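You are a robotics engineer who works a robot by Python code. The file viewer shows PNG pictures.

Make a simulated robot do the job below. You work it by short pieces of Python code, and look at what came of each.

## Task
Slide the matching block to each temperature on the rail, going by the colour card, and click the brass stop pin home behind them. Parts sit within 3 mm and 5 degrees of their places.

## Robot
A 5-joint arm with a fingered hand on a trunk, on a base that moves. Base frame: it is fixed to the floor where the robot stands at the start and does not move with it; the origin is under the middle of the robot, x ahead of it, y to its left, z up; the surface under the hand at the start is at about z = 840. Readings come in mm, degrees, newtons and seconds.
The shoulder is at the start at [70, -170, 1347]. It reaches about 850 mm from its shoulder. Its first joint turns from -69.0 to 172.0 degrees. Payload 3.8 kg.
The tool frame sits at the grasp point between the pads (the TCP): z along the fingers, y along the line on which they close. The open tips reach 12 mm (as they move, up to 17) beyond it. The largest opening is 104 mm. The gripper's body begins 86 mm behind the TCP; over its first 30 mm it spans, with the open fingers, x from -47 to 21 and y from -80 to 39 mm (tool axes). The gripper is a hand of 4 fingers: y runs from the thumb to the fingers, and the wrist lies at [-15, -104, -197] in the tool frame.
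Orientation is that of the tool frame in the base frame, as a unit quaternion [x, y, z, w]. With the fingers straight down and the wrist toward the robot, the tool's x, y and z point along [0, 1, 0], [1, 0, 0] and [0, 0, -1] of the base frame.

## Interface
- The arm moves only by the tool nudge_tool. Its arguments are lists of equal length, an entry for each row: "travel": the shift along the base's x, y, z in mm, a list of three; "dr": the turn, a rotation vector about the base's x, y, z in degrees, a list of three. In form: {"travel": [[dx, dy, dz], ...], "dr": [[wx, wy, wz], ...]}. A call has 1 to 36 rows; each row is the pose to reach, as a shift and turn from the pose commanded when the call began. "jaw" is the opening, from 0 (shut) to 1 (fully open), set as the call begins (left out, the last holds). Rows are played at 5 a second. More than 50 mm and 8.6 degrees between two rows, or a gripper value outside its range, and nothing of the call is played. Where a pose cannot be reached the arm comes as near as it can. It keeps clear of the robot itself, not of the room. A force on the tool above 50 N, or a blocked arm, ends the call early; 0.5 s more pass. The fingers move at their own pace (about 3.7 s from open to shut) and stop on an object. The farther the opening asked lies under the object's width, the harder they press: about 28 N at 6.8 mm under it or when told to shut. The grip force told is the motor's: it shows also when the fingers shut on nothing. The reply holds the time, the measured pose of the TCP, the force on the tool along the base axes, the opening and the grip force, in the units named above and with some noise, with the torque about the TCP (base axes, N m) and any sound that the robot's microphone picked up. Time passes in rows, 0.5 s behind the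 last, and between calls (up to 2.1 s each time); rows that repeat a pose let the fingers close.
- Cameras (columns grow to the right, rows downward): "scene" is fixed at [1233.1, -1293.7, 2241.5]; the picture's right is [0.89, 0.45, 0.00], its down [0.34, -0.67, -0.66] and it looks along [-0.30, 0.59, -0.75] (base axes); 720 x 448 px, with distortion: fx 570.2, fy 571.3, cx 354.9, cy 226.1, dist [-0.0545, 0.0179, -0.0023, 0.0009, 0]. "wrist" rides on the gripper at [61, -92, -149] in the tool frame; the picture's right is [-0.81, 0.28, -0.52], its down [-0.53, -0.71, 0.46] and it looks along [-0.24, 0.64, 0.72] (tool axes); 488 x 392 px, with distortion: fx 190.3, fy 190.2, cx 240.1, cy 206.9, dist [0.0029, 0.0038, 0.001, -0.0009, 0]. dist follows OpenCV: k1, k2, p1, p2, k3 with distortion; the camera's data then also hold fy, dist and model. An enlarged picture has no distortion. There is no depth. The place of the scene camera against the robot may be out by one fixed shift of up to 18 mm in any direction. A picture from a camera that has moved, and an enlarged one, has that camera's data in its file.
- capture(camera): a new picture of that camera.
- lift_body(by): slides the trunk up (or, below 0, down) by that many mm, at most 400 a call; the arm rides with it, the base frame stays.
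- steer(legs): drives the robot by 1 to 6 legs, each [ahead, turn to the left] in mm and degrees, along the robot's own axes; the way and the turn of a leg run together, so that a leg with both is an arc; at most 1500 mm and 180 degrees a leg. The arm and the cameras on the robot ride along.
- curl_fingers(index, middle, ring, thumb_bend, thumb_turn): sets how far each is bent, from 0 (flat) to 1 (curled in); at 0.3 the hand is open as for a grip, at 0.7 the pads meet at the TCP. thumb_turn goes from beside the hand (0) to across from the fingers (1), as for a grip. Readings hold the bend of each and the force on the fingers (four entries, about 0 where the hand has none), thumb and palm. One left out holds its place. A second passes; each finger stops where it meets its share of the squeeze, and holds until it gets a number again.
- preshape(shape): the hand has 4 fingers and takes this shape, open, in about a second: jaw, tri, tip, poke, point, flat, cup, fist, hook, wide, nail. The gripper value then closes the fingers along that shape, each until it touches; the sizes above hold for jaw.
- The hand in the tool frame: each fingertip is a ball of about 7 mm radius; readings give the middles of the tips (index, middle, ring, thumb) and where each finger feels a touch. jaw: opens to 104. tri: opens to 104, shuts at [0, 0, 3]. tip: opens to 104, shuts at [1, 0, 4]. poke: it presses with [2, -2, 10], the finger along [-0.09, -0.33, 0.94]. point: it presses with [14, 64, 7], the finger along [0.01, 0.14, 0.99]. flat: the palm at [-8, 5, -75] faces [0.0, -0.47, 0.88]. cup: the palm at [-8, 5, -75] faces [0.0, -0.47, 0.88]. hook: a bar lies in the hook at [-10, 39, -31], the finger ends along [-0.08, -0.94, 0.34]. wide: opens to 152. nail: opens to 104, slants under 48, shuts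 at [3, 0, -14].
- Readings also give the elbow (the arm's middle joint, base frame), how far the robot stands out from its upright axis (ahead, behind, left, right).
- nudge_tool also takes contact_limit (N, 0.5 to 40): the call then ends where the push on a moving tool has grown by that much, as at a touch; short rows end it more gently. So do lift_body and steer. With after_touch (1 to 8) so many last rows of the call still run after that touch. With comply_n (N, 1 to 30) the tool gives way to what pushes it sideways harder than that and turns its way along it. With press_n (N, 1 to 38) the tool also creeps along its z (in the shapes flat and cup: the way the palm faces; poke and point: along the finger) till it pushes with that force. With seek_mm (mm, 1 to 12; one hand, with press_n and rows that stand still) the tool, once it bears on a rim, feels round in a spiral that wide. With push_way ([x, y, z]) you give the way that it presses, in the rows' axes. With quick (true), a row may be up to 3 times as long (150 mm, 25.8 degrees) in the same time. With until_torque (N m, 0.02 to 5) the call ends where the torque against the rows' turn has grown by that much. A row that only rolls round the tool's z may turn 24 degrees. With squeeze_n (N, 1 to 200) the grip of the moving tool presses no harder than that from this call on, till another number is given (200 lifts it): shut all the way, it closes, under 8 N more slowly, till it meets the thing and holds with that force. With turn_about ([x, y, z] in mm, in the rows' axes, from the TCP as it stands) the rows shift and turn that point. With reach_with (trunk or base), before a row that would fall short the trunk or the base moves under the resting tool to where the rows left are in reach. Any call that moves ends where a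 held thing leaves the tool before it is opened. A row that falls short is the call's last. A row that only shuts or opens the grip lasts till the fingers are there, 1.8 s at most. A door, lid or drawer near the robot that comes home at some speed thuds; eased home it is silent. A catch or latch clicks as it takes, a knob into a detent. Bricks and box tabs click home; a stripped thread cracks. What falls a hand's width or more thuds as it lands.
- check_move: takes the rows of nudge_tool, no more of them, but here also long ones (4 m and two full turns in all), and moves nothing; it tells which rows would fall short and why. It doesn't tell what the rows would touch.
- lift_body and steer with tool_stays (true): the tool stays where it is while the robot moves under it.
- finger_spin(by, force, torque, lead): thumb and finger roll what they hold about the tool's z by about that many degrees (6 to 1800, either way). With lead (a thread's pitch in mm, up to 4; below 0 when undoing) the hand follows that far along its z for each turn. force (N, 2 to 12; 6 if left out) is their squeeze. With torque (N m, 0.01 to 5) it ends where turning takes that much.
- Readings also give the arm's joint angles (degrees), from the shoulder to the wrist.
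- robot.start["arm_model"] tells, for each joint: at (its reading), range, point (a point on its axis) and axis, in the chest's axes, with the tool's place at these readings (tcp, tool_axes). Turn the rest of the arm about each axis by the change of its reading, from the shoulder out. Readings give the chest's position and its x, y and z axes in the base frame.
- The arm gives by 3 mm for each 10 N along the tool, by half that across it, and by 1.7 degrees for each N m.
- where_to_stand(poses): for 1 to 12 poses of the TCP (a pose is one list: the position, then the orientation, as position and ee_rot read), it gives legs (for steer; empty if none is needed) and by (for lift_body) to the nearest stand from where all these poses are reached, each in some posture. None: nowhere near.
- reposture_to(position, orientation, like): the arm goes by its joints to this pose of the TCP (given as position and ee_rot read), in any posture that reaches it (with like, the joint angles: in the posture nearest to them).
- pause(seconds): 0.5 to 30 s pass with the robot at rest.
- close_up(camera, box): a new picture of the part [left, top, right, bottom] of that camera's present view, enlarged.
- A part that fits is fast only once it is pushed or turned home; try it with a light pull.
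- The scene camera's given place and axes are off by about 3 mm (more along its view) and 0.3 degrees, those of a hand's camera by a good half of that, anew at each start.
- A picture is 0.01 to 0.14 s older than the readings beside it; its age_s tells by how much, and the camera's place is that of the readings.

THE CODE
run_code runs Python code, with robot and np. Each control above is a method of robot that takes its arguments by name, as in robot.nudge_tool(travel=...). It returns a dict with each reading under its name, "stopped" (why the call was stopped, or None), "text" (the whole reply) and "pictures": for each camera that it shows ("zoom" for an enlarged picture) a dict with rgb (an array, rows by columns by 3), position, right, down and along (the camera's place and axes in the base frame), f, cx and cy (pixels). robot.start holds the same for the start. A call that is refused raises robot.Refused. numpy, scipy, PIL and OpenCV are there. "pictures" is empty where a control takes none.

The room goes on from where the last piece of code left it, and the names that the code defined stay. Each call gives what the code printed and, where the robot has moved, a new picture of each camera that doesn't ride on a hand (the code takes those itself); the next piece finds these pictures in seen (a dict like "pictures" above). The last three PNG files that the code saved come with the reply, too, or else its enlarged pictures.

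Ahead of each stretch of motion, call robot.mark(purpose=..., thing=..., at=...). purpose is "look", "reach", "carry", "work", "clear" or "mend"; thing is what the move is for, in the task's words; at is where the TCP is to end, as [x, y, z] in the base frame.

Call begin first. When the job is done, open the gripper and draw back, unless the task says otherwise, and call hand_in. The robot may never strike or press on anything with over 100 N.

Request:
begin()

```text
The code runs in /workdir/runs/start0.
time: 0.0
position: [410.8, -244.9, 1028.3]
ee_rot: [0.707, 0.707, 0.0, 0.0]
force: [-1.3, -0.1, 0.2]
torque: [-0.04, 0.02, -0.03]
finger_gap: 103.7
gripper_force: 0.1
shape: jaw
bend: [0.3, 0.3, 0.3, 0.3, 0.97]
finger forces: [0.0, 0.0, 0.1, 0.1, 0.0, 0.1]
fingertips: [[5.5, 58.0, 3.4], [-10.4, 59.0, 3.8], [-28.3, 58.4, -0.5], [0.1, -59.3, 2.6]]
joint angles: [-53.0, 142.4, 0.0, 138.7, 0.0, -48.7, 142.4]
elbow: [301.8, -376.3, 1486.8]
trunk travel left (down, up): [-799.0, 141.0]
robot x, y, heading: [-2.1, 2.8, -0.1]
stands out: [487.0, 272.0, 309.0, 453.0]
chest position: [-0.6, -0.7, 1347.0]
chest axes: [[1.0, 0.0, -0.0001], [0.0, 1.0, 0.0002], [0.0001, -0.0002, 1.0]]
at 0 s; pictures: scene
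```

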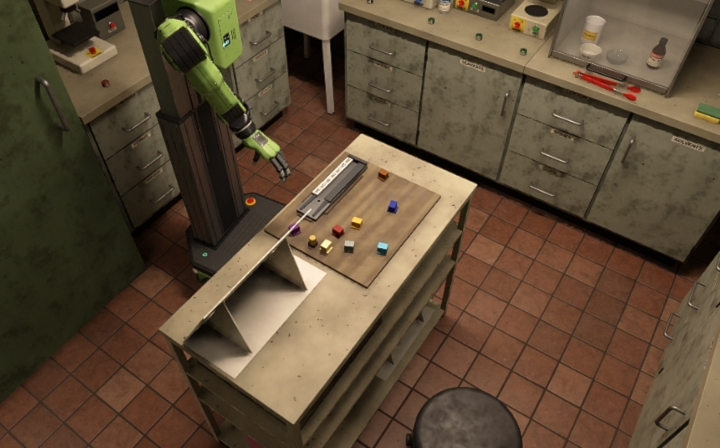

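```python
from PIL import Image
import json
print({k:v for k,v in robot.start.items() if k not in('pictures','text')})
def save(p,name,scale=1):
    im=Image.fromarray(p['rgb'])
    if scale!=1: im=im.resize((int(im.width*scale),int(im.height*scale)),Image.LANCZOS)
    im.save(name)
z=robot.close_up(camera='scene',box=[260,140,450,290]); zz=z['pictures']['zoom']; save(zz,'a.png'); print({k:v for k,v in zz.items() if k!='rgb'}, zz['rgb'].shape)
z2=robot.close_up(camera='scene',box=[280,145,400,235]); save(z2['pictures']['zoom'],'b.png')
w=robot.capture(camera='wrist'); save(w['pictures']['wrist'],'c.png',2); print({k:v for k,v in w['pictures']['wrist'].items() if k!='rgb'})
```

```text
{'stopped': None, 'time': 0.0, 'position': [410.8, -244.9, 1028.3], 'ee_rot': [0.707, 0.707, 0.0, 0.0], 'force': [-1.3, -0.1, 0.2], 'torque': [-0.04, 0.02, -0.03], 'finger_gap': 103.7, 'gripper_force': 0.1, 'shape': 'jaw', 'bend': [0.3, 0.3, 0.3, 0.3, 0.97], 'finger forces': [0.0, 0.0, 0.1, 0.1, 0.0, 0.1], 'fingertips': [[5.5, 58.0, 3.4], [-10.4, 59.0, 3.8], [-28.3, 58.4, -0.5], [0.1, -59.3, 2.6]], 'joint angles': [-53.0, 142.4, 0.0, 138.7, 0.0, -48.7, 142.4], 'elbow': [301.8, -376.3, 1486.8], 'trunk travel left (down, up)': [-799.0, 141.0], 'robot x, y, heading': [-2.1, 2.8, -0.1], 'stands out': [487.0, 272.0, 309.0, 453.0], 'chest position': [-0.6, -0.7, 1347.0], 'chest axes': [[1.0, 0.0, -0.0001], [0.0, 1.0, 0.0002], [0.0001, -0.0002, 1.0]], 'arm_model': {'at': [-53.03, 142.37, 0.0, 138.65, 0.0, -48.67, 142.37], 'range': [[-66.0, 170.0], [-23.0, 147.0], [0.0, 0.0], [2.0, 144.0], [0.0, 0.0], [-115.0, 115.0], [-172.0, 172.0]], 'point': [[69.9, -100.1, 0.1], [69.9, -169.3, 0.1], [134.4, -231.5, 48.6], [302.6, -376.6, 138.2], [321.3, -347.0, 49.4], [306.4, -258.7, -121.2], [339.5, -258.7, -165.2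]], 'axis': [[0.0, -1.0, 0.0002], [-0.6015, 0.0002, 0.7989], [0.0, 0.0, 0.0], [0.4877, 0.7921, 0.3671], [0.0, 0.0, 0.0], [0.4877, 0.7921, 0.3671], [0.6018, -0.0004, -0.7987]], 'slides': [False, False, False, False, False, False, False], 'tcp': [410.8, -243.8, -318.5], 'tool_axes': [[0.0001, 1.0, -0.0004], [1.0, -0.0001, -0.0001], [-0.0001, -0.0004, -1.0]]}}
{'position': array([ 1233.1, -1293.7,  2241.5]), 'right': array([0.8929, 0.4503, 0.    ]), 'down': array([ 0.3387, -0.6716, -0.659 ]), 'along': array([-0.2967,  0.5884, -0.7521]), 'f': 1709.6, 'cx': 359.7, 'cy': 258.1, 'age_s': 0.075} (450, 720, 3)
{'position': array([ 320.6, -182.3, 1177.5]), 'right': array([ 0.2765, -0.81  ,  0.5172]), 'down': array([-0.7125, -0.5338, -0.4553]), 'along': array([ 0.6449, -0.2426, -0.7247]), 'f': 190.3, 'cx': 240.1, 'cy': 206.9, 'fy': 190.2, 'dist': array([ 0.0029,  0.0038,  0.001 , -0.0009,  0.    ]), 'model': 'radial', 'age_s': 0.04}
at 0 s; pictures: a.png, b.png, c.png
```

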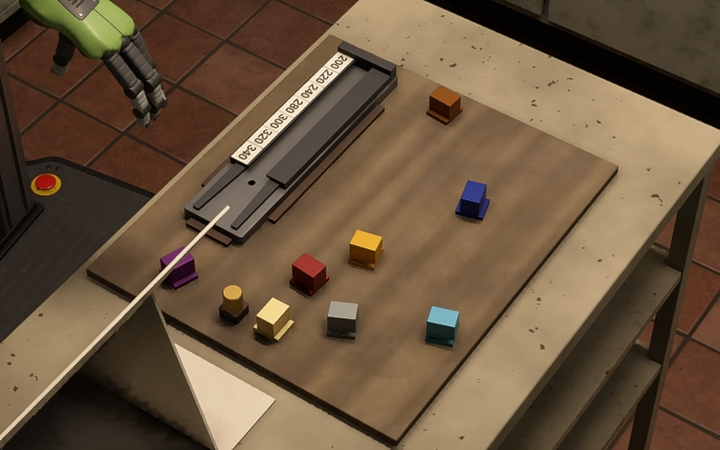

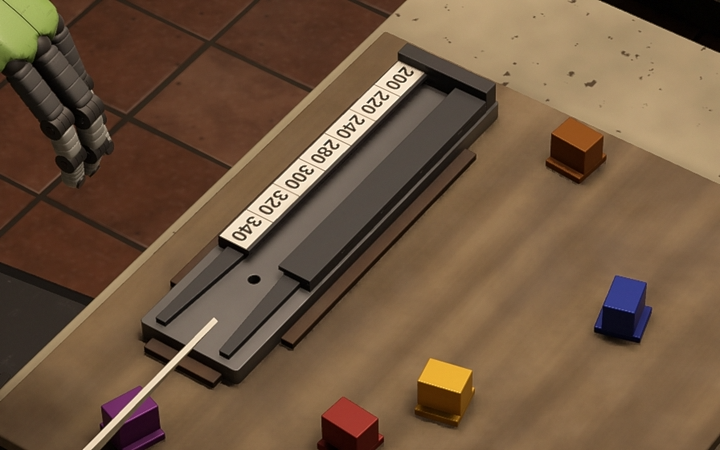

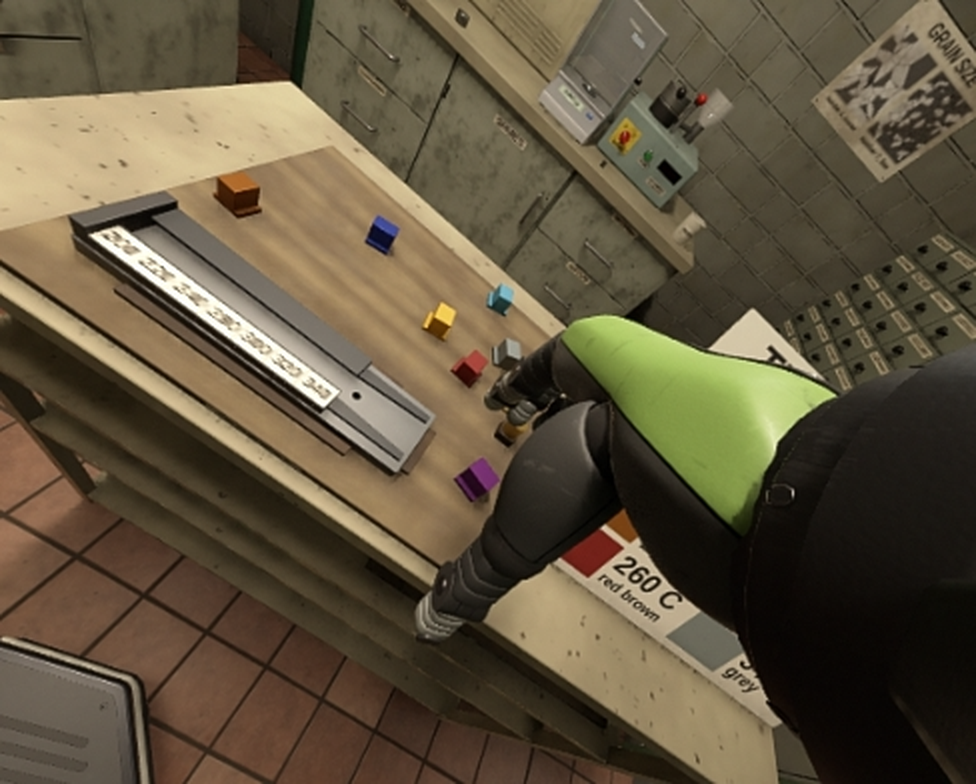

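```python
Z={}
def cu(cam,box,name):
    z=robot.close_up(camera=cam,box=box)['pictures']['zoom']; save(z,name+'.png'); Z[name]=z
    print(name,{k:v for k,v in z.items() if k!='rgb'}, z['rgb'].shape)
    return z
cu('scene',[288,185,348,230],'mouth')
cu('scene',[325,148,395,195],'end')
cu('scene',[280,212,370,262],'blocks');
```

```text
mouth {'position': array([ 1233.1, -1293.7,  2241.5]), 'right': array([0.8929, 0.4503, 0.    ]), 'down': array([ 0.3387, -0.6716, -0.659 ]), 'along': array([-0.2967,  0.5884, -0.7521]), 'f': 5705.0, 'cx': 729.5, 'cy': 410.5, 'age_s': 0.075} (450, 720, 3)
end {'position': array([ 1233.1, -1293.7,  2241.5]), 'right': array([0.8929, 0.4503, 0.    ]), 'down': array([ 0.3387, -0.6716, -0.659 ]), 'along': array([-0.2967,  0.5884, -0.7521]), 'f': 5470.6, 'cx': 310.9, 'cy': 748.0, 'age_s': 0.075} (450, 720, 3)
blocks {'position': array([ 1233.1, -1293.7,  2241.5]), 'right': array([0.8929, 0.4503, 0.    ]), 'down': array([ 0.3387, -0.6716, -0.659 ]), 'along': array([-0.2967,  0.5884, -0.7521]), 'f': 4555.4, 'cx': 599.4, 'cy': 137.6, 'age_s': 0.075} (450, 720, 3)
at 0 s; pictures: mouth.png, end.png, blocks.png
```

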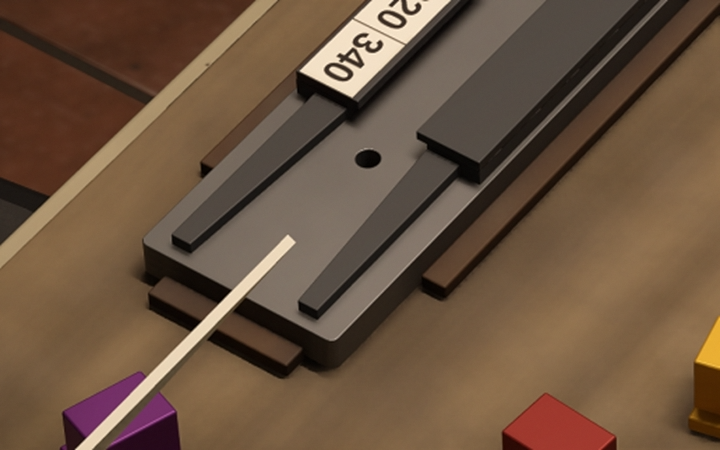

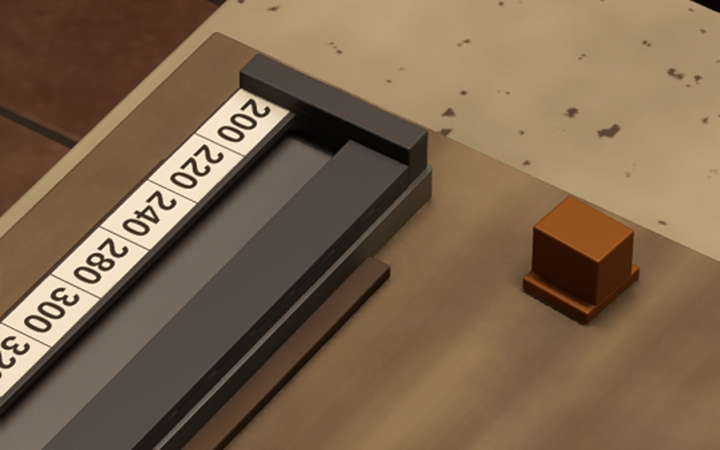

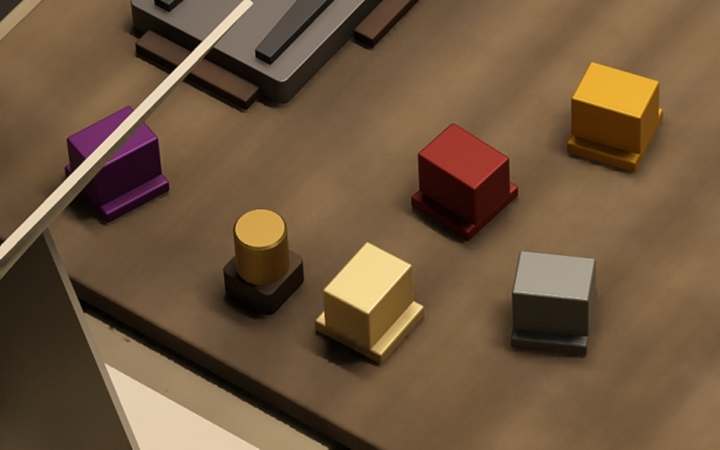

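```python
cu('wrist',[140,160,260,260],'wmouth')
cu('wrist',[20,70,140,160],'wend')
cu('wrist',[260,130,488,392],'wcard');
```

```text
wmouth {'position': array([ 320.6, -182.3, 1177.5]), 'right': array([ 0.2765, -0.81  ,  0.5172]), 'down': array([-0.7125, -0.5338, -0.4553]), 'along': array([ 0.6449, -0.2426, -0.7247]), 'f': 745.0, 'cx': 400.4, 'cy': 183.9, 'age_s': 0.04} (392, 488, 3)
wend {'position': array([ 320.6, -182.3, 1177.5]), 'right': array([ 0.2765, -0.81  ,  0.5172]), 'down': array([-0.7125, -0.5338, -0.4553]), 'along': array([ 0.6449, -0.2426, -0.7247]), 'f': 789.5, 'cx': 900.9, 'cy': 575.6, 'age_s': 0.04} (392, 488, 3)
wcard {'position': array([ 320.6, -182.3, 1177.5]), 'right': array([ 0.2765, -0.81  ,  0.5172]), 'down': array([-0.7125, -0.5338, -0.4553]), 'along': array([ 0.6449, -0.2426, -0.7247]), 'f': 286.1, 'cx': 101.7, 'cy': 115.6, 'age_s': 0.04} (392, 488, 3)
at 0 s; pictures: wmouth.png, wend.png, wcard.png
```

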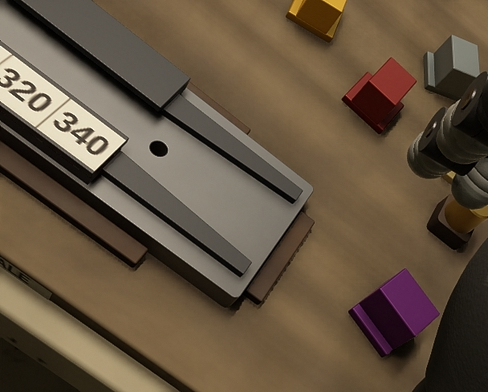

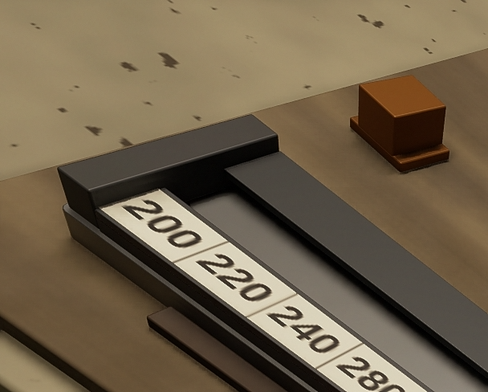

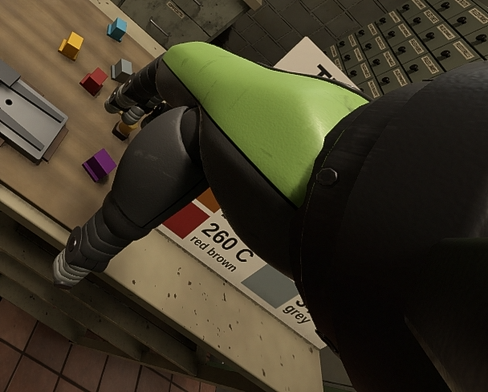

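```python
import cv2
from scipy.spatial.transform import Rotation as Rot
from scipy.optimize import least_squares
np.set_printoptions(precision=1,suppress=True,linewidth=160)
def ray(p,u,v):
    fy=p.get('fy',p['f'])
    if 'dist' in p:
        K=np.array([[p['f'],0,p['cx']],[0,fy,p['cy']],[0,0,1.]])
        x,y=cv2.undistortPoints(np.array([[[u,v]]],float),K,np.array(p['dist'],float))[0,0]
    else: x,y=(u-p['cx'])/p['f'],(v-p['cy'])/fy
    d=x*np.array(p['right'])+y*np.array(p['down'])+np.array(p['along'])
    return np.array(p['position'],float),d/np.linalg.norm(d)
def proj(p,X):
    X=np.atleast_2d(X)-np.array(p['position'])
    x=X@np.array(p['right']);y=X@np.array(p['down']);z=X@np.array(p['along'])
    x=x/z;y=y/z
    if 'dist' in p:
        k1,k2,p1,p2,k3=p['dist'];r2=x*x+y*y;k=1+k1*r2+k2*r2**2+k3*r2**3
        x,y=x*k+2*p1*x*y+p2*(r2+2*x*x),y*k+p1*(r2+2*y*y)+2*p2*x*y
    return np.c_[p['cx']+p['f']*x,p['cy']+p.get('fy',p['f'])*y]
def onz(p,u,v,z):
    o,d=ray(p,u,v);return o+d*(z-o[2])/d[2]
def tri(*obs):
    A=np.zeros((3,3));b=np.zeros(3);R=[ray(*o) for o in obs]
    for o,d in R:
        M=np.eye(3)-np.outer(d,d);A+=M;b+=M@o
    X=np.linalg.solve(A,b)
    return X,[ (np.eye(3)-np.outer(d,d))@(X-o) for o,d in R][0]*2
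pairs={'hole':(('mouth',368,158),('wmouth',158.5,148.5)),
'lipfar_in':(('mouth',417,133),('wmouth',163,109)),
'lipfar_out':(('mouth',478,164),('wmouth',189,78)),
'lipnear_in':(('mouth',356,101),('wmouth',128.5,139)),
'lipnear_out':(('mouth',296,71),('wmouth',94,175)),
'end1':(('end',257,52),('wend',58,166)),
'end2':(('end',427,130),('wend',252,114)),
'end3':(('end',410,148),('wend',278,134)),
'end4':(('end',240,69),('wend',90,191)),
'br1':(('end',570,196),('wend',359,85)),
'br2':(('end',634,230),('wend',411,75)),
'br3':(('end',598,263),('wend',446,106)),
'br4':(('end',533,227),('wend',394,117)),
'red':(('blocks',464,156),('wmouth',391,78)),
'purp':(('blocks',113,137),('wmouth',408,301))}
for k,(a,b) in pairs.items():
    print(k,*tri((Z[a[0]],a[1],a[2]),(Z[b[0]],b[1],b[2])))
```

```text
hole [ 531.6 -167.4  863.2] [2.  3.2 1.5]
lipfar_in [ 545.7 -158.8  873.6] [1.6 2.6 1.4]
lipfar_out [ 570.5 -160.6  873. ] [2.3 4.1 2.3]
lipnear_in [ 520.4 -154.7  873.7] [1.9 3.1 1.6]
lipnear_out [ 495.4 -152.   873.7] [1.6 2.4 1.2]
end1 [523.6  70.3 882.3] [0.3 2.6 2.5]
end2 [598.5  61.3 881.6] [0.3 2.9 2.7]
end3 [597.3  49.5 881.7] [0.4 2.7 2.5]
end4 [522.2  58.8 881.9] [0.3 1.9 1.7]
br1 [658.   58.6 876.3] [0.4 3.4 3.2]
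br2 [686.3  52.7 876.5] [0.4 3.5 3.3]
br3 [682.   31.2 876.7] [0.6 3.8 3.5]
br4 [653.1  37.7 876.6] [0.6 3.7 3.4]
red [ 652.3 -255.3  876.9] [3.5 5.4 2.6]
purp [ 522.7 -311.1  876.6] [2.9 3.1 0.7]
at 0 s; pictures: none, as the robot has not moved
```

```python
cu('scene',[365,190,415,222],'blue')
cu('scene',[360,232,410,264],'cyan')
cu('scene',[165,195,345,385],'card');
am=robot.start['arm_model']
JI=[0,1,3,5,6]
def fk(q5):
    R=np.eye(3);t=np.zeros(3);pts=[]
    for k,j in enumerate(JI):
        a=np.array(am['axis'][j]);a/=np.linalg.norm(a);p=np.array(am['point'][j])
        pts.append(R@p+t)
        Rj=Rot.from_rotvec(a*np.radians(q5[k]-am['at'][j])).as_matrix()
        t=R@(p-Rj@p)+t;R=R@Rj
    return R@np.array(am['tcp'])+t,R@np.array(am['tool_axes']).T,pts
P,R,pts=fk([0,0,0,0,0]);print(P,R.round(2),pts)
np.set_printoptions(precision=2)
print(R)
```

```text
blue {'position': array([ 1233.1, -1293.7,  2241.5]), 'right': array([0.9, 0.5, 0. ]), 'down': array([ 0.3, -0.7, -0.7]), 'along': array([-0.3,  0.6, -0.8]), 'f': 8040.9, 'cx': -135.6, 'cy': 507.8, 'age_s': 0.075} (450, 720, 3)
cyan {'position': array([ 1233.1, -1293.7,  2241.5]), 'right': array([0.9, 0.5, 0. ]), 'down': array([ 0.3, -0.7, -0.7]), 'along': array([-0.3,  0.6, -0.8]), 'f': 8019.8, 'cx': -63.6, 'cy': -82.5, 'age_s': 0.075} (450, 720, 3)
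card {'position': array([ 1233.1, -1293.7,  2241.5]), 'right': array([0.9, 0.5, 0. ]), 'down': array([ 0.3, -0.7, -0.7]), 'along': array([-0.3,  0.6, -0.8]), 'f': 1337.8, 'cx': 597.1, 'cy': 72.8, 'age_s': 0.075} (450, 720, 3)
[  34.8 -154.5 -843.3] [[ 0.   0.8 -0.6]
 [ 1.  -0.  -0. ]
 [-0.  -0.6 -0.8]] [array([  69.9, -100.1,    0.1]), array([  69.9, -169.3,    0.1]), array([  99.6, -169.4, -339.5]), array([  70. , -169.5, -622.9]), array([  70.1, -169.5, -677.9])]
[[ 0.   0.8 -0.6]
 [ 1.  -0.  -0. ]
 [-0.  -0.6 -0.8]]
at 0 s; pictures: blue.png, cyan.png, card.png
```

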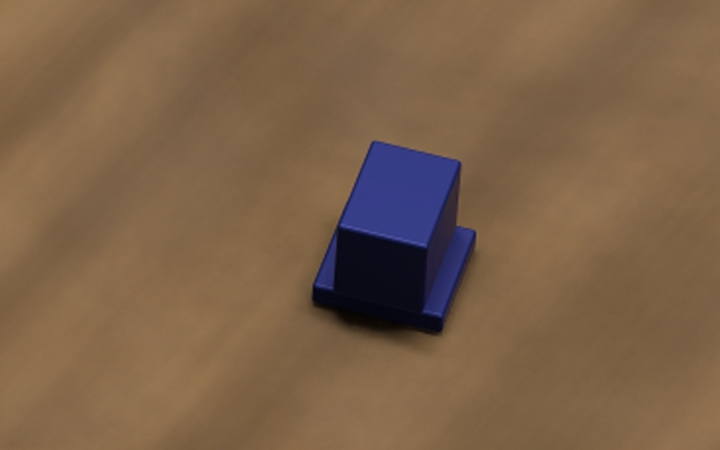

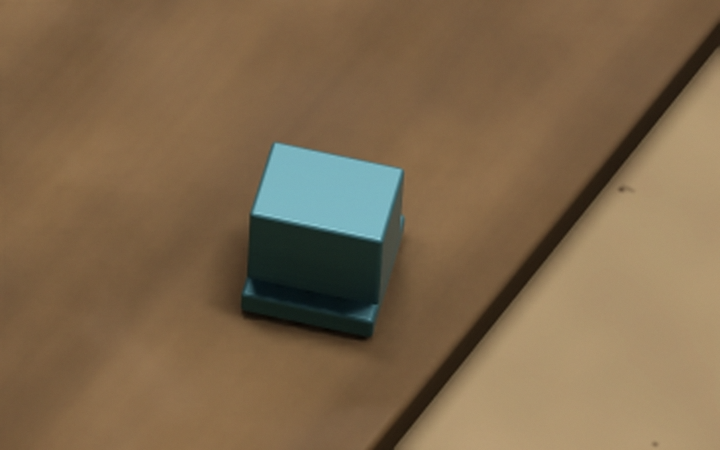

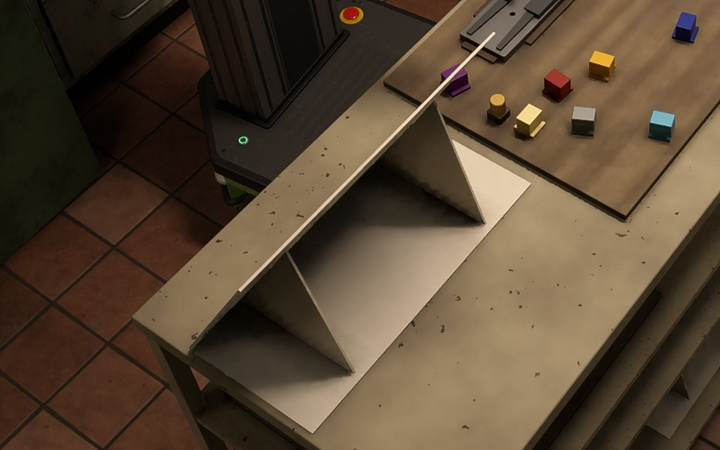

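```python
np.set_printoptions(precision=1)
print('card top',tri((Z['card'],493,33),(Z['wcard'],307,37)))
for uv in [(531,182),(313,432),(193,357)]: print('card base',onz(Z['card'],*uv,840))
print('board',[onz(Z['card'],*uv,848) for uv in [(385,83),(626,217)]])
print('card bottom',onz(Z['wcard'],160,229,840),onz(Z['wcard'],320,350,840))
tops={'straw':('blocks',[(368,242),(412,265),(369,314),(324,290)]),
'gold':('blocks',[(593,62),(660,80),(640,114),(573,96)]),
'red':('blocks',[(453,123),(510,161),(475,190),(418,152)]),
'grey':('blocks',[(521,251),(596,258),(589,298),(513,291)]),
'purple':('blocks',[(129,106),(160,139),(98,173),(66,139)]),
'brown':('end',[(570,196),(634,230),(598,263),(533,227)]),
'blue':('blue',[(373,141),(462,161),(428,247),(338,225)]),
'cyan':('cyan',[(274,143),(404,170),(383,240),(251,213)])}
B={}
for k,(n,uv) in tops.items():
    X=np.array([onz(Z[n],*q,877) for q in uv]);c=X.mean(0)
    e1=(X[1]-X[0]+X[2]-X[3])/2;e2=(X[2]-X[1]+X[3]-X[0])/2
    if np.linalg.norm(e1)>np.linalg.norm(e2): e1,e2=e2,e1
    a1=np.degrees(np.arctan2(e1[1],e1[0]));a2=np.degrees(np.arctan2(e2[1],e2[0]))-90
    f=lambda a:(a+90)%180-90
    print(k,c,np.linalg.norm(e1).round(1),np.linalg.norm(e2).round(1),'grip yaw',f(a1).round(1),f(a2).round(1))
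    B[k]=(c,(f(a1)+f(a2))/2)
print('pin',[onz(Z['blocks'],260,228,z) for z in (880,885,890)], onz(Z['blocks'],268,315,848))
```

```text
card top (array([ 649.9, -400.3, 1103.8]), array([3.3, 4.5, 1.8]))
card base [ 688.5 -404.5  840. ]
card base [ 636.7 -822.4  840. ]
card base [ 456.3 -807.1  840. ]
board [array([ 431.2, -351.6,  848. ]), array([ 825.3, -403.7,  848. ])]
card bottom [ 497.3 -443.6  840. ] [ 451.2 -805.4  840. ]
straw [ 647.3 -331.   877. ] 21.2 29.2 grip yaw -7.0 -6.6
gold [ 689.  -199.4  877. ] 20.1 28.6 grip yaw -87.0 -83.1
red [ 651.3 -259.3  877. ] 20.4 30.5 grip yaw 75.0 75.8
grey [ 711.1 -297.   877. ] 20.3 29.5 grip yaw -71.1 -70.1
purple [ 522.4 -314.1  877. ] 22.5 29.5 grip yaw -25.4 -26.4
brown [670.5  41.1 877. ] 21.7 29.2 grip yaw 77.4 77.8
blue [762.6 -82.6 877. ] 21.7 28.9 grip yaw 8.6 8.0
cyan [ 807.6 -258.9  877. ] 20.6 29.5 grip yaw -78.6 -78.3
pin [array([ 598.8, -330.2,  880. ]), array([ 601.1, -333.7,  885. ]), array([ 603.4, -337.2,  890. ])] [ 608.8 -345.   848. ]
at 0 s; pictures: none, as the robot has not moved
```

```python
lo=np.array([am['range'][j][0] for j in JI]);hi=np.array([am['range'][j][1] for j in JI])
R0=np.array([[0,1,0],[1,0,0],[0,0,-1.]]).T
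def Rt(yaw,lean=0,pitch=0):
    return Rot.from_euler('z',yaw,degrees=True).as_matrix()@R0@Rot.from_euler('y',lean,degrees=True).as_matrix()@Rot.from_euler('x',pitch,degrees=True).as_matrix()
_ax=[np.array(am['axis'][j])/np.linalg.norm(am['axis'][j]) for j in JI];_pt=[np.array(am['point'][j]) for j in JI];_at=np.array([am['at'][j] for j in JI])
_K=[np.array([[0,-a[2],a[1]],[a[2],0,-a[0]],[-a[1],a[0],0]]) for a in _ax];_K2=[k@k for k in _K]
_tcp=np.array(am['tcp']);_TA=np.array(am['tool_axes']).T
def fk(q5):
    R=np.eye(3);t=np.zeros(3);pts=[]
    for k in range(5):
        p=_pt[k];pts.append(R@p+t);th=np.radians(q5[k]-_at[k])
        Rj=np.eye(3)+np.sin(th)*_K[k]+(1-np.cos(th))*_K2[k]
        t=R@(p-Rj@p)+t;R=R@Rj
    return R@_tcp+t,R@_TA,pts
def ik(P,R,x0,base=(0,0,0)):
    Rb=Rot.from_euler('z',base[2],degrees=True).as_matrix()
    Pl=Rb.T@(np.array(P)-np.array([base[0],base[1],0]));Rl=Rb.T@R
    def res(x):
        p,r,_=fk(x[:5]);return np.r_[p+[0,0,x[5]]-Pl,200*(r-Rl).ravel()]
    s=least_squares(res,np.clip(x0,np.r_[lo,548]+.01,np.r_[hi,1488]-.01),bounds=(np.r_[lo,548],np.r_[hi,1488]),max_nfev=60)
    return s.x,np.linalg.norm(s.fun)
rng=np.random.default_rng(0)
def allik(P,R,base=(0,0,0),n=8):
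    out=[]
    for i in range(n):
        x,e=ik(P,R,rng.uniform(np.r_[lo,1000],np.r_[hi,1480]),base)
        if e<0.5 and not any(np.abs(x-o).max()<2 for o in out): out.append(x)
    return out
import time;t=time.time()
for nm,P in [('mouth',[526,-210,885]),('end',[557,40,885]),('gold',[689,-199,870])]:
    for yaw in [-97,-60,-30,-7,15,40,60,83,100]:
        print(nm,yaw,[(o.round(0).tolist(),(fk(o[:5])[2][2]+[0,0,o[5]]).round(0).tolist()) for o in allik(P,Rt(yaw))])
print(time.time()-t)
```

```text
mouth -97 []
mouth -60 []
mouth -30 []
mouth -7 []
mouth 15 []
mouth 40 []
mouth 60 []
mouth 83 []
mouth 100 []
end -97 []
end -60 []
end -30 []
end -7 []
end 15 []
end 40 [([25.0, -23.0, 97.0, -92.0, -36.0, 1230.0], [230.0, -38.0, 959.0])]
end 60 []
end 83 []
end 100 []
gold -97 []
gold -60 []
gold -30 []
gold -7 [([44.0, 4.0, 77.0, -84.0, 5.0, 1170.0], [326.0, -194.0, 946.0]), ([54.0, 4.0, 81.0, -98.0, 4.0, 1064.0], [361.0, -195.0, 889.0])]
gold 15 []
gold 40 []
gold 60 []
gold 83 []
gold 100 []
3.6849775314331055
at 0 s; pictures: none, as the robot has not moved
```

```python
def ik(P,R,x0,base=(0,0,0)):
    Rb=Rot.from_euler('z',base[2],degrees=True).as_matrix()
    Pl=Rb.T@(np.array(P)-np.array([base[0],base[1],0]));Rl=Rb.T@R
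    def res(x):
        p,r,_=fk(x[:5]);return np.r_[p+[0,0,x[5]]-Pl,200*(r-Rl).ravel()]
    s=least_squares(res,np.clip(x0,np.r_[lo,548]+.01,np.r_[hi,1488]-.01),bounds=(np.r_[lo,548],np.r_[hi,1488]),x_scale=[1,1,1,1,1,8],max_nfev=200)
    return s.x,np.linalg.norm(s.fun)
print(allik([410.8,-244.9,1028.3],Rt(0),n=20))
# analytic: zero config geometry
P0,RT0,pts0=fk([0,0,0,0,0]);print(P0,np.round(RT0,4).tolist(),pts0)
S=pts0[1];Wt=RT0.T@(pts0[3]-P0);Lt=RT0.T@np.array([0,0,-1.]);print('wrist in tool',Wt,'link axis',Lt.round(4).tolist())
t=time.time()
for nm,P in [('mouth',[526,-210,885]),('end',[557,40,885]),('gold',[689,-199,870])]:
    for yaw in [-97,-60,-30,-15,-7,0,7,15,25,40,60,83,100]:
        print(nm,yaw,[(o.round(0).tolist(),(fk(o[:5])[2][2]+[0,0,o[5]]).round(0).tolist()) for o in allik(P,Rt(yaw),n=25)])
print(time.time()-t)
```

```text
[array([ -53. ,  141.9,  138.5,  -48.5,  141.9, 1347.2])]
[  34.8 -154.5 -843.3] [[0.0002, 0.7986, -0.6018], [1.0, -0.0003, -0.0001], [-0.0002, -0.6018, -0.7986]] [array([  69.9, -100.1,    0.1]), array([  69.9, -169.3,    0.1]), array([  99.6, -169.4, -339.5]), array([  70. , -169.5, -622.9]), array([  70.1, -169.5, -677.9])]
wrist in tool [ -15.  -104.5 -197.2] link axis [0.0002, 0.6018, 0.7986]
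mouth -97 []
mouth -60 []
mouth -30 []
mouth -15 []
mouth -7 []
mouth 0 []
mouth 7 []
mouth 15 []
mouth 25 []
mouth 40 []
mouth 60 []
mouth 83 []
mouth 100 []
end -97 []
end -60 []
end -30 []
end -15 []
end -7 []
end 0 []
end 7 []
end 15 []
end 25 []
end 40 [([25.0, -23.0, 97.0, -92.0, -36.0, 1230.0], [230.0, -38.0, 959.0])]
end 60 []
end 83 []
end 100 []
gold -97 []
gold -60 []
gold -30 []
gold -15 []
gold -7 [([54.0, 4.0, 81.0, -98.0, 4.0, 1064.0], [361.0, -195.0, 889.0]), ([44.0, 4.0, 77.0, -84.0, 5.0, 1170.0], [326.0, -194.0, 946.0])]
gold 0 []
gold 7 []
gold 15 []
gold 25 []
gold 40 []
gold 60 []
gold 83 []
gold 100 []
17.094016790390015
at 0 s; pictures: none, as the robot has not moved
```

```python
S=np.array([69.9,-169.4,0.]);EA,EB=339.5,29.7;FA=np.hypot(283.4,29.6);fa0=np.arctan2(-29.6,283.4)
def ik_all(P,R,base=(0,0,0),Hs=np.arange(700,1488.1,4.),margin=0):
    c,s=np.cos(np.radians(base[2])),np.sin(np.radians(base[2]));Rb=np.array([[c,-s,0],[s,c,0],[0,0,1]])
    Pl=Rb.T@(np.array(P,float)-[base[0],base[1],0]);Rl=Rb.T@R
    W0=Pl+Rl@Wt-S;L=Rl@Lt;out=[]
    def geo(H,sf,su):
        W=W0[None]-np.c_[0*H,0*H,H]
        n=np.cross(W,L);n/=np.linalg.norm(n,axis=1)[:,None]
        f=np.c_[n[:,2],0*H,-n[:,0]];f=sf*f/(np.linalg.norm(f,axis=1)[:,None]+1e-12)
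        u=su*np.cross(n,f);a=(W*u).sum(1);b=(W*f).sum(1)
        return np.hypot(a-EA,b-EB)-FA,u,f,a,b
    for sf in(1,-1):
        for su in(1,-1):
            g=geo(Hs,sf,su)[0]
            for i in np.nonzero(g[:-1]*g[1:]<0)[0]:
                H=Hs[i]+(Hs[i+1]-Hs[i])*g[i]/(g[i]-g[i+1])
                gg,u,f,a,b=[v[0] for v in geo(np.array([H]),sf,su)]
                if abs(gg)>2: continue
                j1=np.arctan2(f[2],f[0]);j2=np.arctan2(-u[1],u@[np.sin(j1),0,-np.cos(j1)])
                j4=np.arctan2(b-EB,a-EA)-fa0;al=np.arctan2(L@f,L@u);j6=(al-j4+np.pi)%(2*np.pi)-np.pi
                yv=np.cross(f,u);xv=-np.sin(al)*u+np.cos(al)*f
                j7=np.arctan2(Rl[:,0]@xv,Rl[:,0]@yv)
                q=np.degrees([j1,j2,j4,j6,j7])
                if (q>=lo+margin).all() and (q<=hi-margin).all(): out.append(np.r_[q,H])
    return out
print(ik_all([410.8,-244.9,1028.3],Rt(0)),ik_all([689,-199,870],Rt(-7)),ik_all([557,40,885],Rt(40)))
def runs(v,ok):
    r=[];st=None
    for i,o in enumerate(list(ok)+[False]):
        if o and st is None: st=i
        if not o and st is not None: r.append('%d..%d'%(v[st],v[i-1]));st=None
    return ','.join(r)
ys=np.arange(-180,180,4)
for y in range(100,-801,-100):
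    print('y',y,' | '.join('x%d: '%x+runs(ys,[len(ik_all([x,y,880],Rt(a)))>0 for a in ys]) for x in range(200,801,100)))
cu('scene',[150,140,330,320],'base');
```

```text
[array([ -53. ,  141.9,  138.5,  -48.5,  141.9, 1347.2])] [array([  53.9,    4.4,   80.6,  -97.8,    4.3, 1064.4]), array([  43.8,    4.2,   77.3,  -84.3,    5.1, 1170. ])] [array([  25.1,  -22.8,   96.5,  -92. ,  -35.7, 1229.6])]
y 100 x200:  | x300:  | x400:  | x500:  | x600: 32..40 | x700: 12..32 | x800: 
y 0 x200: 144..144 | x300: 156..156 | x400: 24..24,168..168 | x500: -180..-176,24..40 | x600: 20..28 | x700: 4..20 | x800: 
y -100 x200: 0..0 | x300: 8..8 | x400: 8..16 | x500: 8..12 | x600: 8..8 | x700: 4..8 | x800: 
y -200 x200: 0..0,60..132 | x300: -8..-8,52..124 | x400: -12..-12,20..76 | x500: -8..-8 | x600: -8..-8 | x700: -4..-4 | x800: 
y -300 x200: -4..36,100..108 | x300: -36..-36,-28..-16,-8..120 | x400: -172..-172,-44..-28,-20..128 | x500: -180..-180,-36..-24,-4..60 | x600: -28..-20 | x700: -20..-4 | x800: 
y -400 x200: -136..-68,-8..40 | x300: -148..-144,-96..-52,-44..72 | x400: -176..-164,-76..-36,-24..104 | x500: -60..-36,-16..76,128..128,172..176 | x600: -44..-32,-12..24 | x700: -32..-12 | x800: 
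y -500 x200: -104..-76,-68..-68,-16..44 | x300: -128..-56,-44..68 | x400: -176..-140,-124..-56,-32..92 | x500: -84..-52,-20..60 | x600: -60..16 | x700: -40..-24 | x800: 
y -600 x200: -64..48 | x300: -160..-148,-48..68 | x400: -168..-76,-36..68 | x500: -92..-64,-56..28 | x600: -64..-8 | x700:  | x800: 
y -700 x200: -60..48 | x300: -176..-104,-48..36 | x400: -128..16 | x500: -88..-12 | x600:  | x700:  | x800: 
y -800 x200: -156..-12 | x300: -132..-20 | x400: -96..-48 | x500:  | x600:  | x700:  | x800: 
base {'position': array([ 1233.1, -1293.7,  2241.5]), 'right': array([0.9, 0.5, 0. ]), 'down': array([ 0.3, -0.7, -0.7]), 'along': array([-0.3,  0.6, -0.8]), 'f': 1415.7, 'cx': 647.7, 'cy': 214.5, 'age_s': 0.075} (450, 720, 3)
at 0 s; pictures: base.png
```

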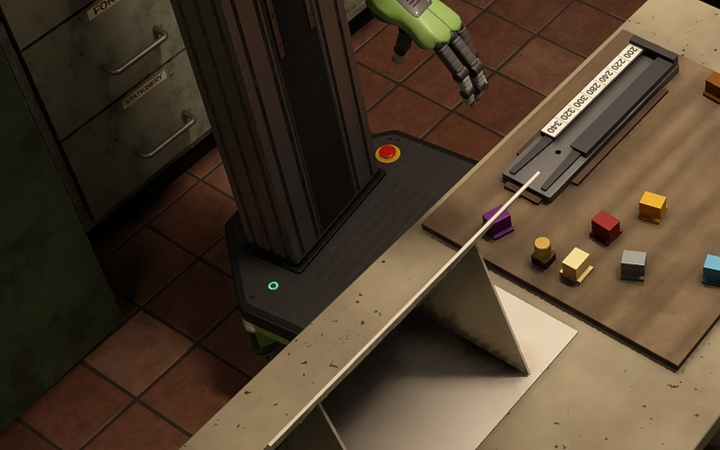

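```python
r=robot.check_move(travel=[[0,0,-10*i] for i in range(1,21)],dr=[[0,0,0]]*20);print(r)
r=robot.check_move(travel=[[0,0,10*i] for i in range(1,14)],dr=[[0,0,0]]*13);print(r['text'])
def pose(P,yaw): return list(map(float,P))+Rot.from_matrix(Rt(yaw)).as_quat().tolist()
print(robot.where_to_stand(poses=[pose([526,-210,885],-7),pose([526,-210,885],83),pose([647,-331,872],-7),pose([689,-199,872],5),pose([808,-259,872],12),pose([763,-83,872],8),pose([711,-297,872],20)]))
sc=robot.start['pictures']['scene']
print('table corners',[onz(sc,*uv,840) for uv in [(159,330),(362,134),(477,184),(297,425)]])
for z in (200,250,300): print('base pts z',z,[onz(Z['base'],*uv,z) for uv in [(225,224),(243,312),(393,130),(478,160),(293,334)]])
print('cabinet foot',[onz(sc,*uv,0) for uv in [(125,243),(180,195),(290,113),(144,260)]])
print('cabinet top',[onz(sc,*uv,900) for uv in [(84,122),(150,78)]])
save(sc,'sc.png',2)
```

```text
{'stopped': None, 'text': "would fall short: row 1, 2, 3, 4, 5, 6, 7, 8, 9, 10, 11, 12, 13, 14, 15, 16, 17, 18, 19, 20 (row 1: the arm can't take that pose from this posture; short by 7.0 mm and 0.0 degrees; the last pose is in reach with the trunk moved by -200.0 mm; with reach_with the robot looks for a place from which the rows are in reach)\nfingertips at the last pose, as now bent (base frame): [[469.0, -238.0, 825.0], [470.0, -255.0, 824.0], [470.0, -272.0, 828.0], [352.0, -244.0, 826.0]]", 'would fall short': "row 1, 2, 3, 4, 5, 6, 7, 8, 9, 10, 11, 12, 13, 14, 15, 16, 17, 18, 19, 20 (row 1: the arm can't take that pose from this posture; short by 7.0 mm and 0.0 degrees; the last pose is in reach with the trunk moved by -200.0 mm; with reach_with the robot looks for a place from which the rows are in reach)", 'fingertips at the last pose, as now bent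 (base frame)': [[469.0, -238.0, 825.0], [470.0, -255.0, 824.0], [470.0, -272.0, 828.0], [352.0, -244.0, 826.0]], 'pictures': {}}
would fall short: row 1, 2, 3, 4, 5, 6, 7, 8, 9, 10, 11, 12, 13 (row 1: the arm can't take that pose from this posture; short by 8.0 mm and 0.0 degrees; no clear posture reaches the last pose from here; with reach_with the robot looks for a place from which the rows are in reach)
fingertips at the last pose, as now bent (base frame): [[469.0, -238.0, 1155.0], [470.0, -255.0, 1154.0], [470.0, -272.0, 1158.0], [352.0, -244.0, 1156.0]]
{'stopped': None, 'text': 'legs: None\nby: None', 'legs': None, 'by': None, 'pictures': {}}
table corners [array([ 359.8, -798.5,  840. ]), array([494.8, 230.3, 840. ]), array([973.9, 169.5, 840. ]), array([ 849.6, -857.6,  840. ])]
base pts z 200 [array([-280.9,  -80.9,  200. ]), array([-120.1, -235.4,  200. ]), array([-134.7,  274.4,  200. ]), array([ 62.3, 280.2, 200. ]), array([ -10., -235.,  200.])]
base pts z 250 [array([-243.8, -110.6,  250. ]), array([ -87. , -261.3,  250. ]), array([-101.2,  236. ,  250. ]), array([ 91. , 241.7, 250. ]), array([  20.5, -260.9,  250. ])]
base pts z 300 [array([-206.7, -140.3,  300. ]), array([ -53.8, -287.2,  300. ]), array([-67.7, 197.6, 300. ]), array([119.7, 203.1, 300. ]), array([  50.9, -286.8,  300. ])]
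cabinet foot [array([-654.2, -176.7,    0. ]), array([-615.5,  227.7,    0. ]), array([-446.8, 1123.6,    0. ]), array([-492.4, -218. ,    0. ])]
cabinet top [array([-445.1, -240.8,  900. ]), array([-407.8,   95.2,  900. ])]
at 0 s; pictures: scene, sc.png
```

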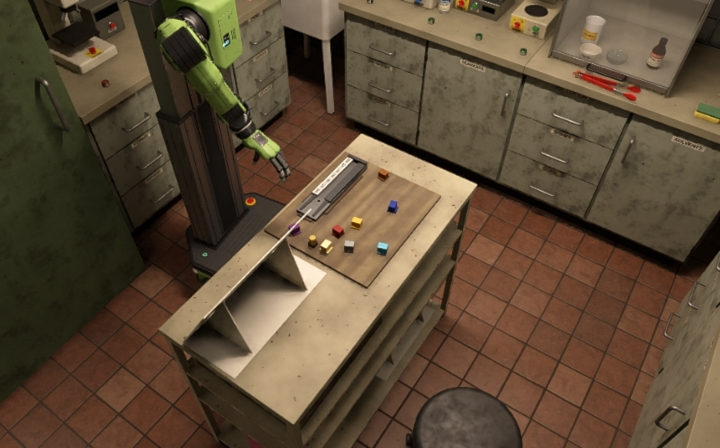

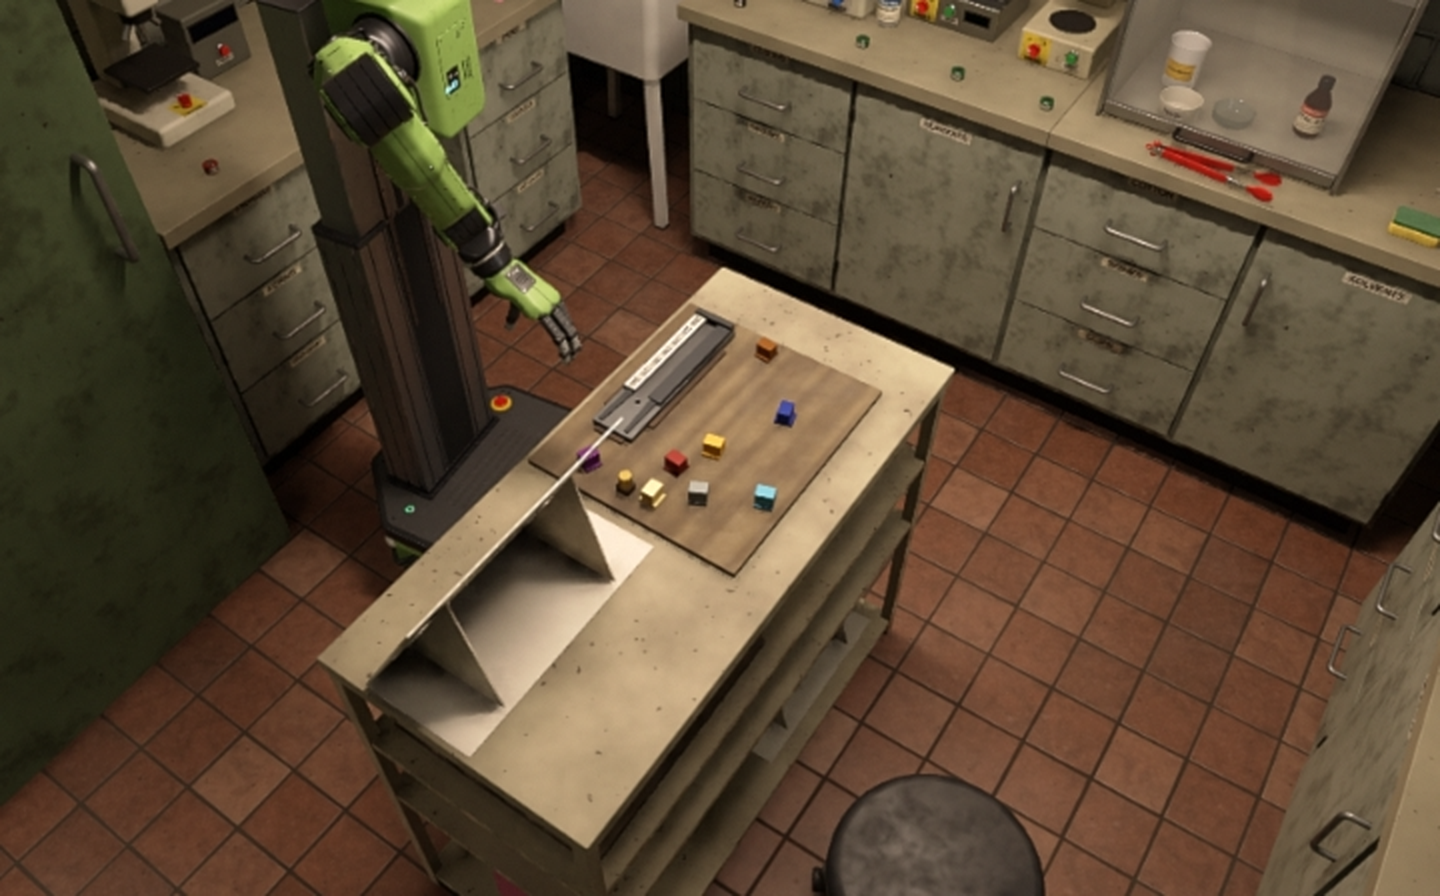

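```python
z=cu('scene',[205,85,315,190],'hand')
rd=robot.start
def tipsW(rd): return np.array(rd['position'])+np.array(rd['fingertips'])@Rot.from_quat(rd['ee_rot']).as_matrix().T
def draw(p,X,name,scale=1,col=(255,0,0),lines=None):
    im=cv2.resize(np.ascontiguousarray(p['rgb']),None,fx=scale,fy=scale,interpolation=cv2.INTER_CUBIC)
    uv=(proj(p,X)+.5)*scale-.5
    for u,v in uv: cv2.circle(im,(int(round(u*16)),int(round(v*16))),32,col,-1,cv2.LINE_AA,4)
    for a,b in (lines or []): cv2.line(im,tuple((uv[a]*16).round().astype(int).tolist()),tuple((uv[b]*16).round().astype(int).tolist()),col,1,cv2.LINE_AA,4)
    Image.fromarray(im).save(name)
pts=np.array(fk(_at)[2])+[0,0,1347]
draw(z,np.r_[tipsW(rd),pts[2:],[Z['wmouth']['position']]],'hand.png',2)
z=cu('scene',[245,145,300,188],'tips');draw(z,tipsW(rd),'tips.png',2)
w0=w['pictures']['wrist'];draw(w0,tipsW(rd),'wt.png',2)
print([onz(w0,*uv,230) for uv in [(0,318),(70,338),(75,390)]])
```

```text
hand {'position': array([ 1233.1, -1293.7,  2241.5]), 'right': array([0.9, 0.5, 0. ]), 'down': array([ 0.3, -0.7, -0.7]), 'along': array([-0.3,  0.6, -0.8]), 'f': 2431.4, 'cx': 766.8, 'cy': 603.5, 'age_s': 0.075} (450, 720, 3)
tips {'position': array([ 1233.1, -1293.7,  2241.5]), 'right': array([0.9, 0.5, 0. ]), 'down': array([ 0.3, -0.7, -0.7]), 'along': array([-0.3,  0.6, -0.8]), 'f': 5960.2, 'cx': 1223.1, 'cy': 847.3, 'age_s': 0.075} (450, 720, 3)
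[array([260.9,  81.8, 230. ]), array([ 267.7, -113.1,  230. ]), array([ 164.3, -216.4,  230. ])]
at 0 s; pictures: hand.png, tips.png, wt.png
```

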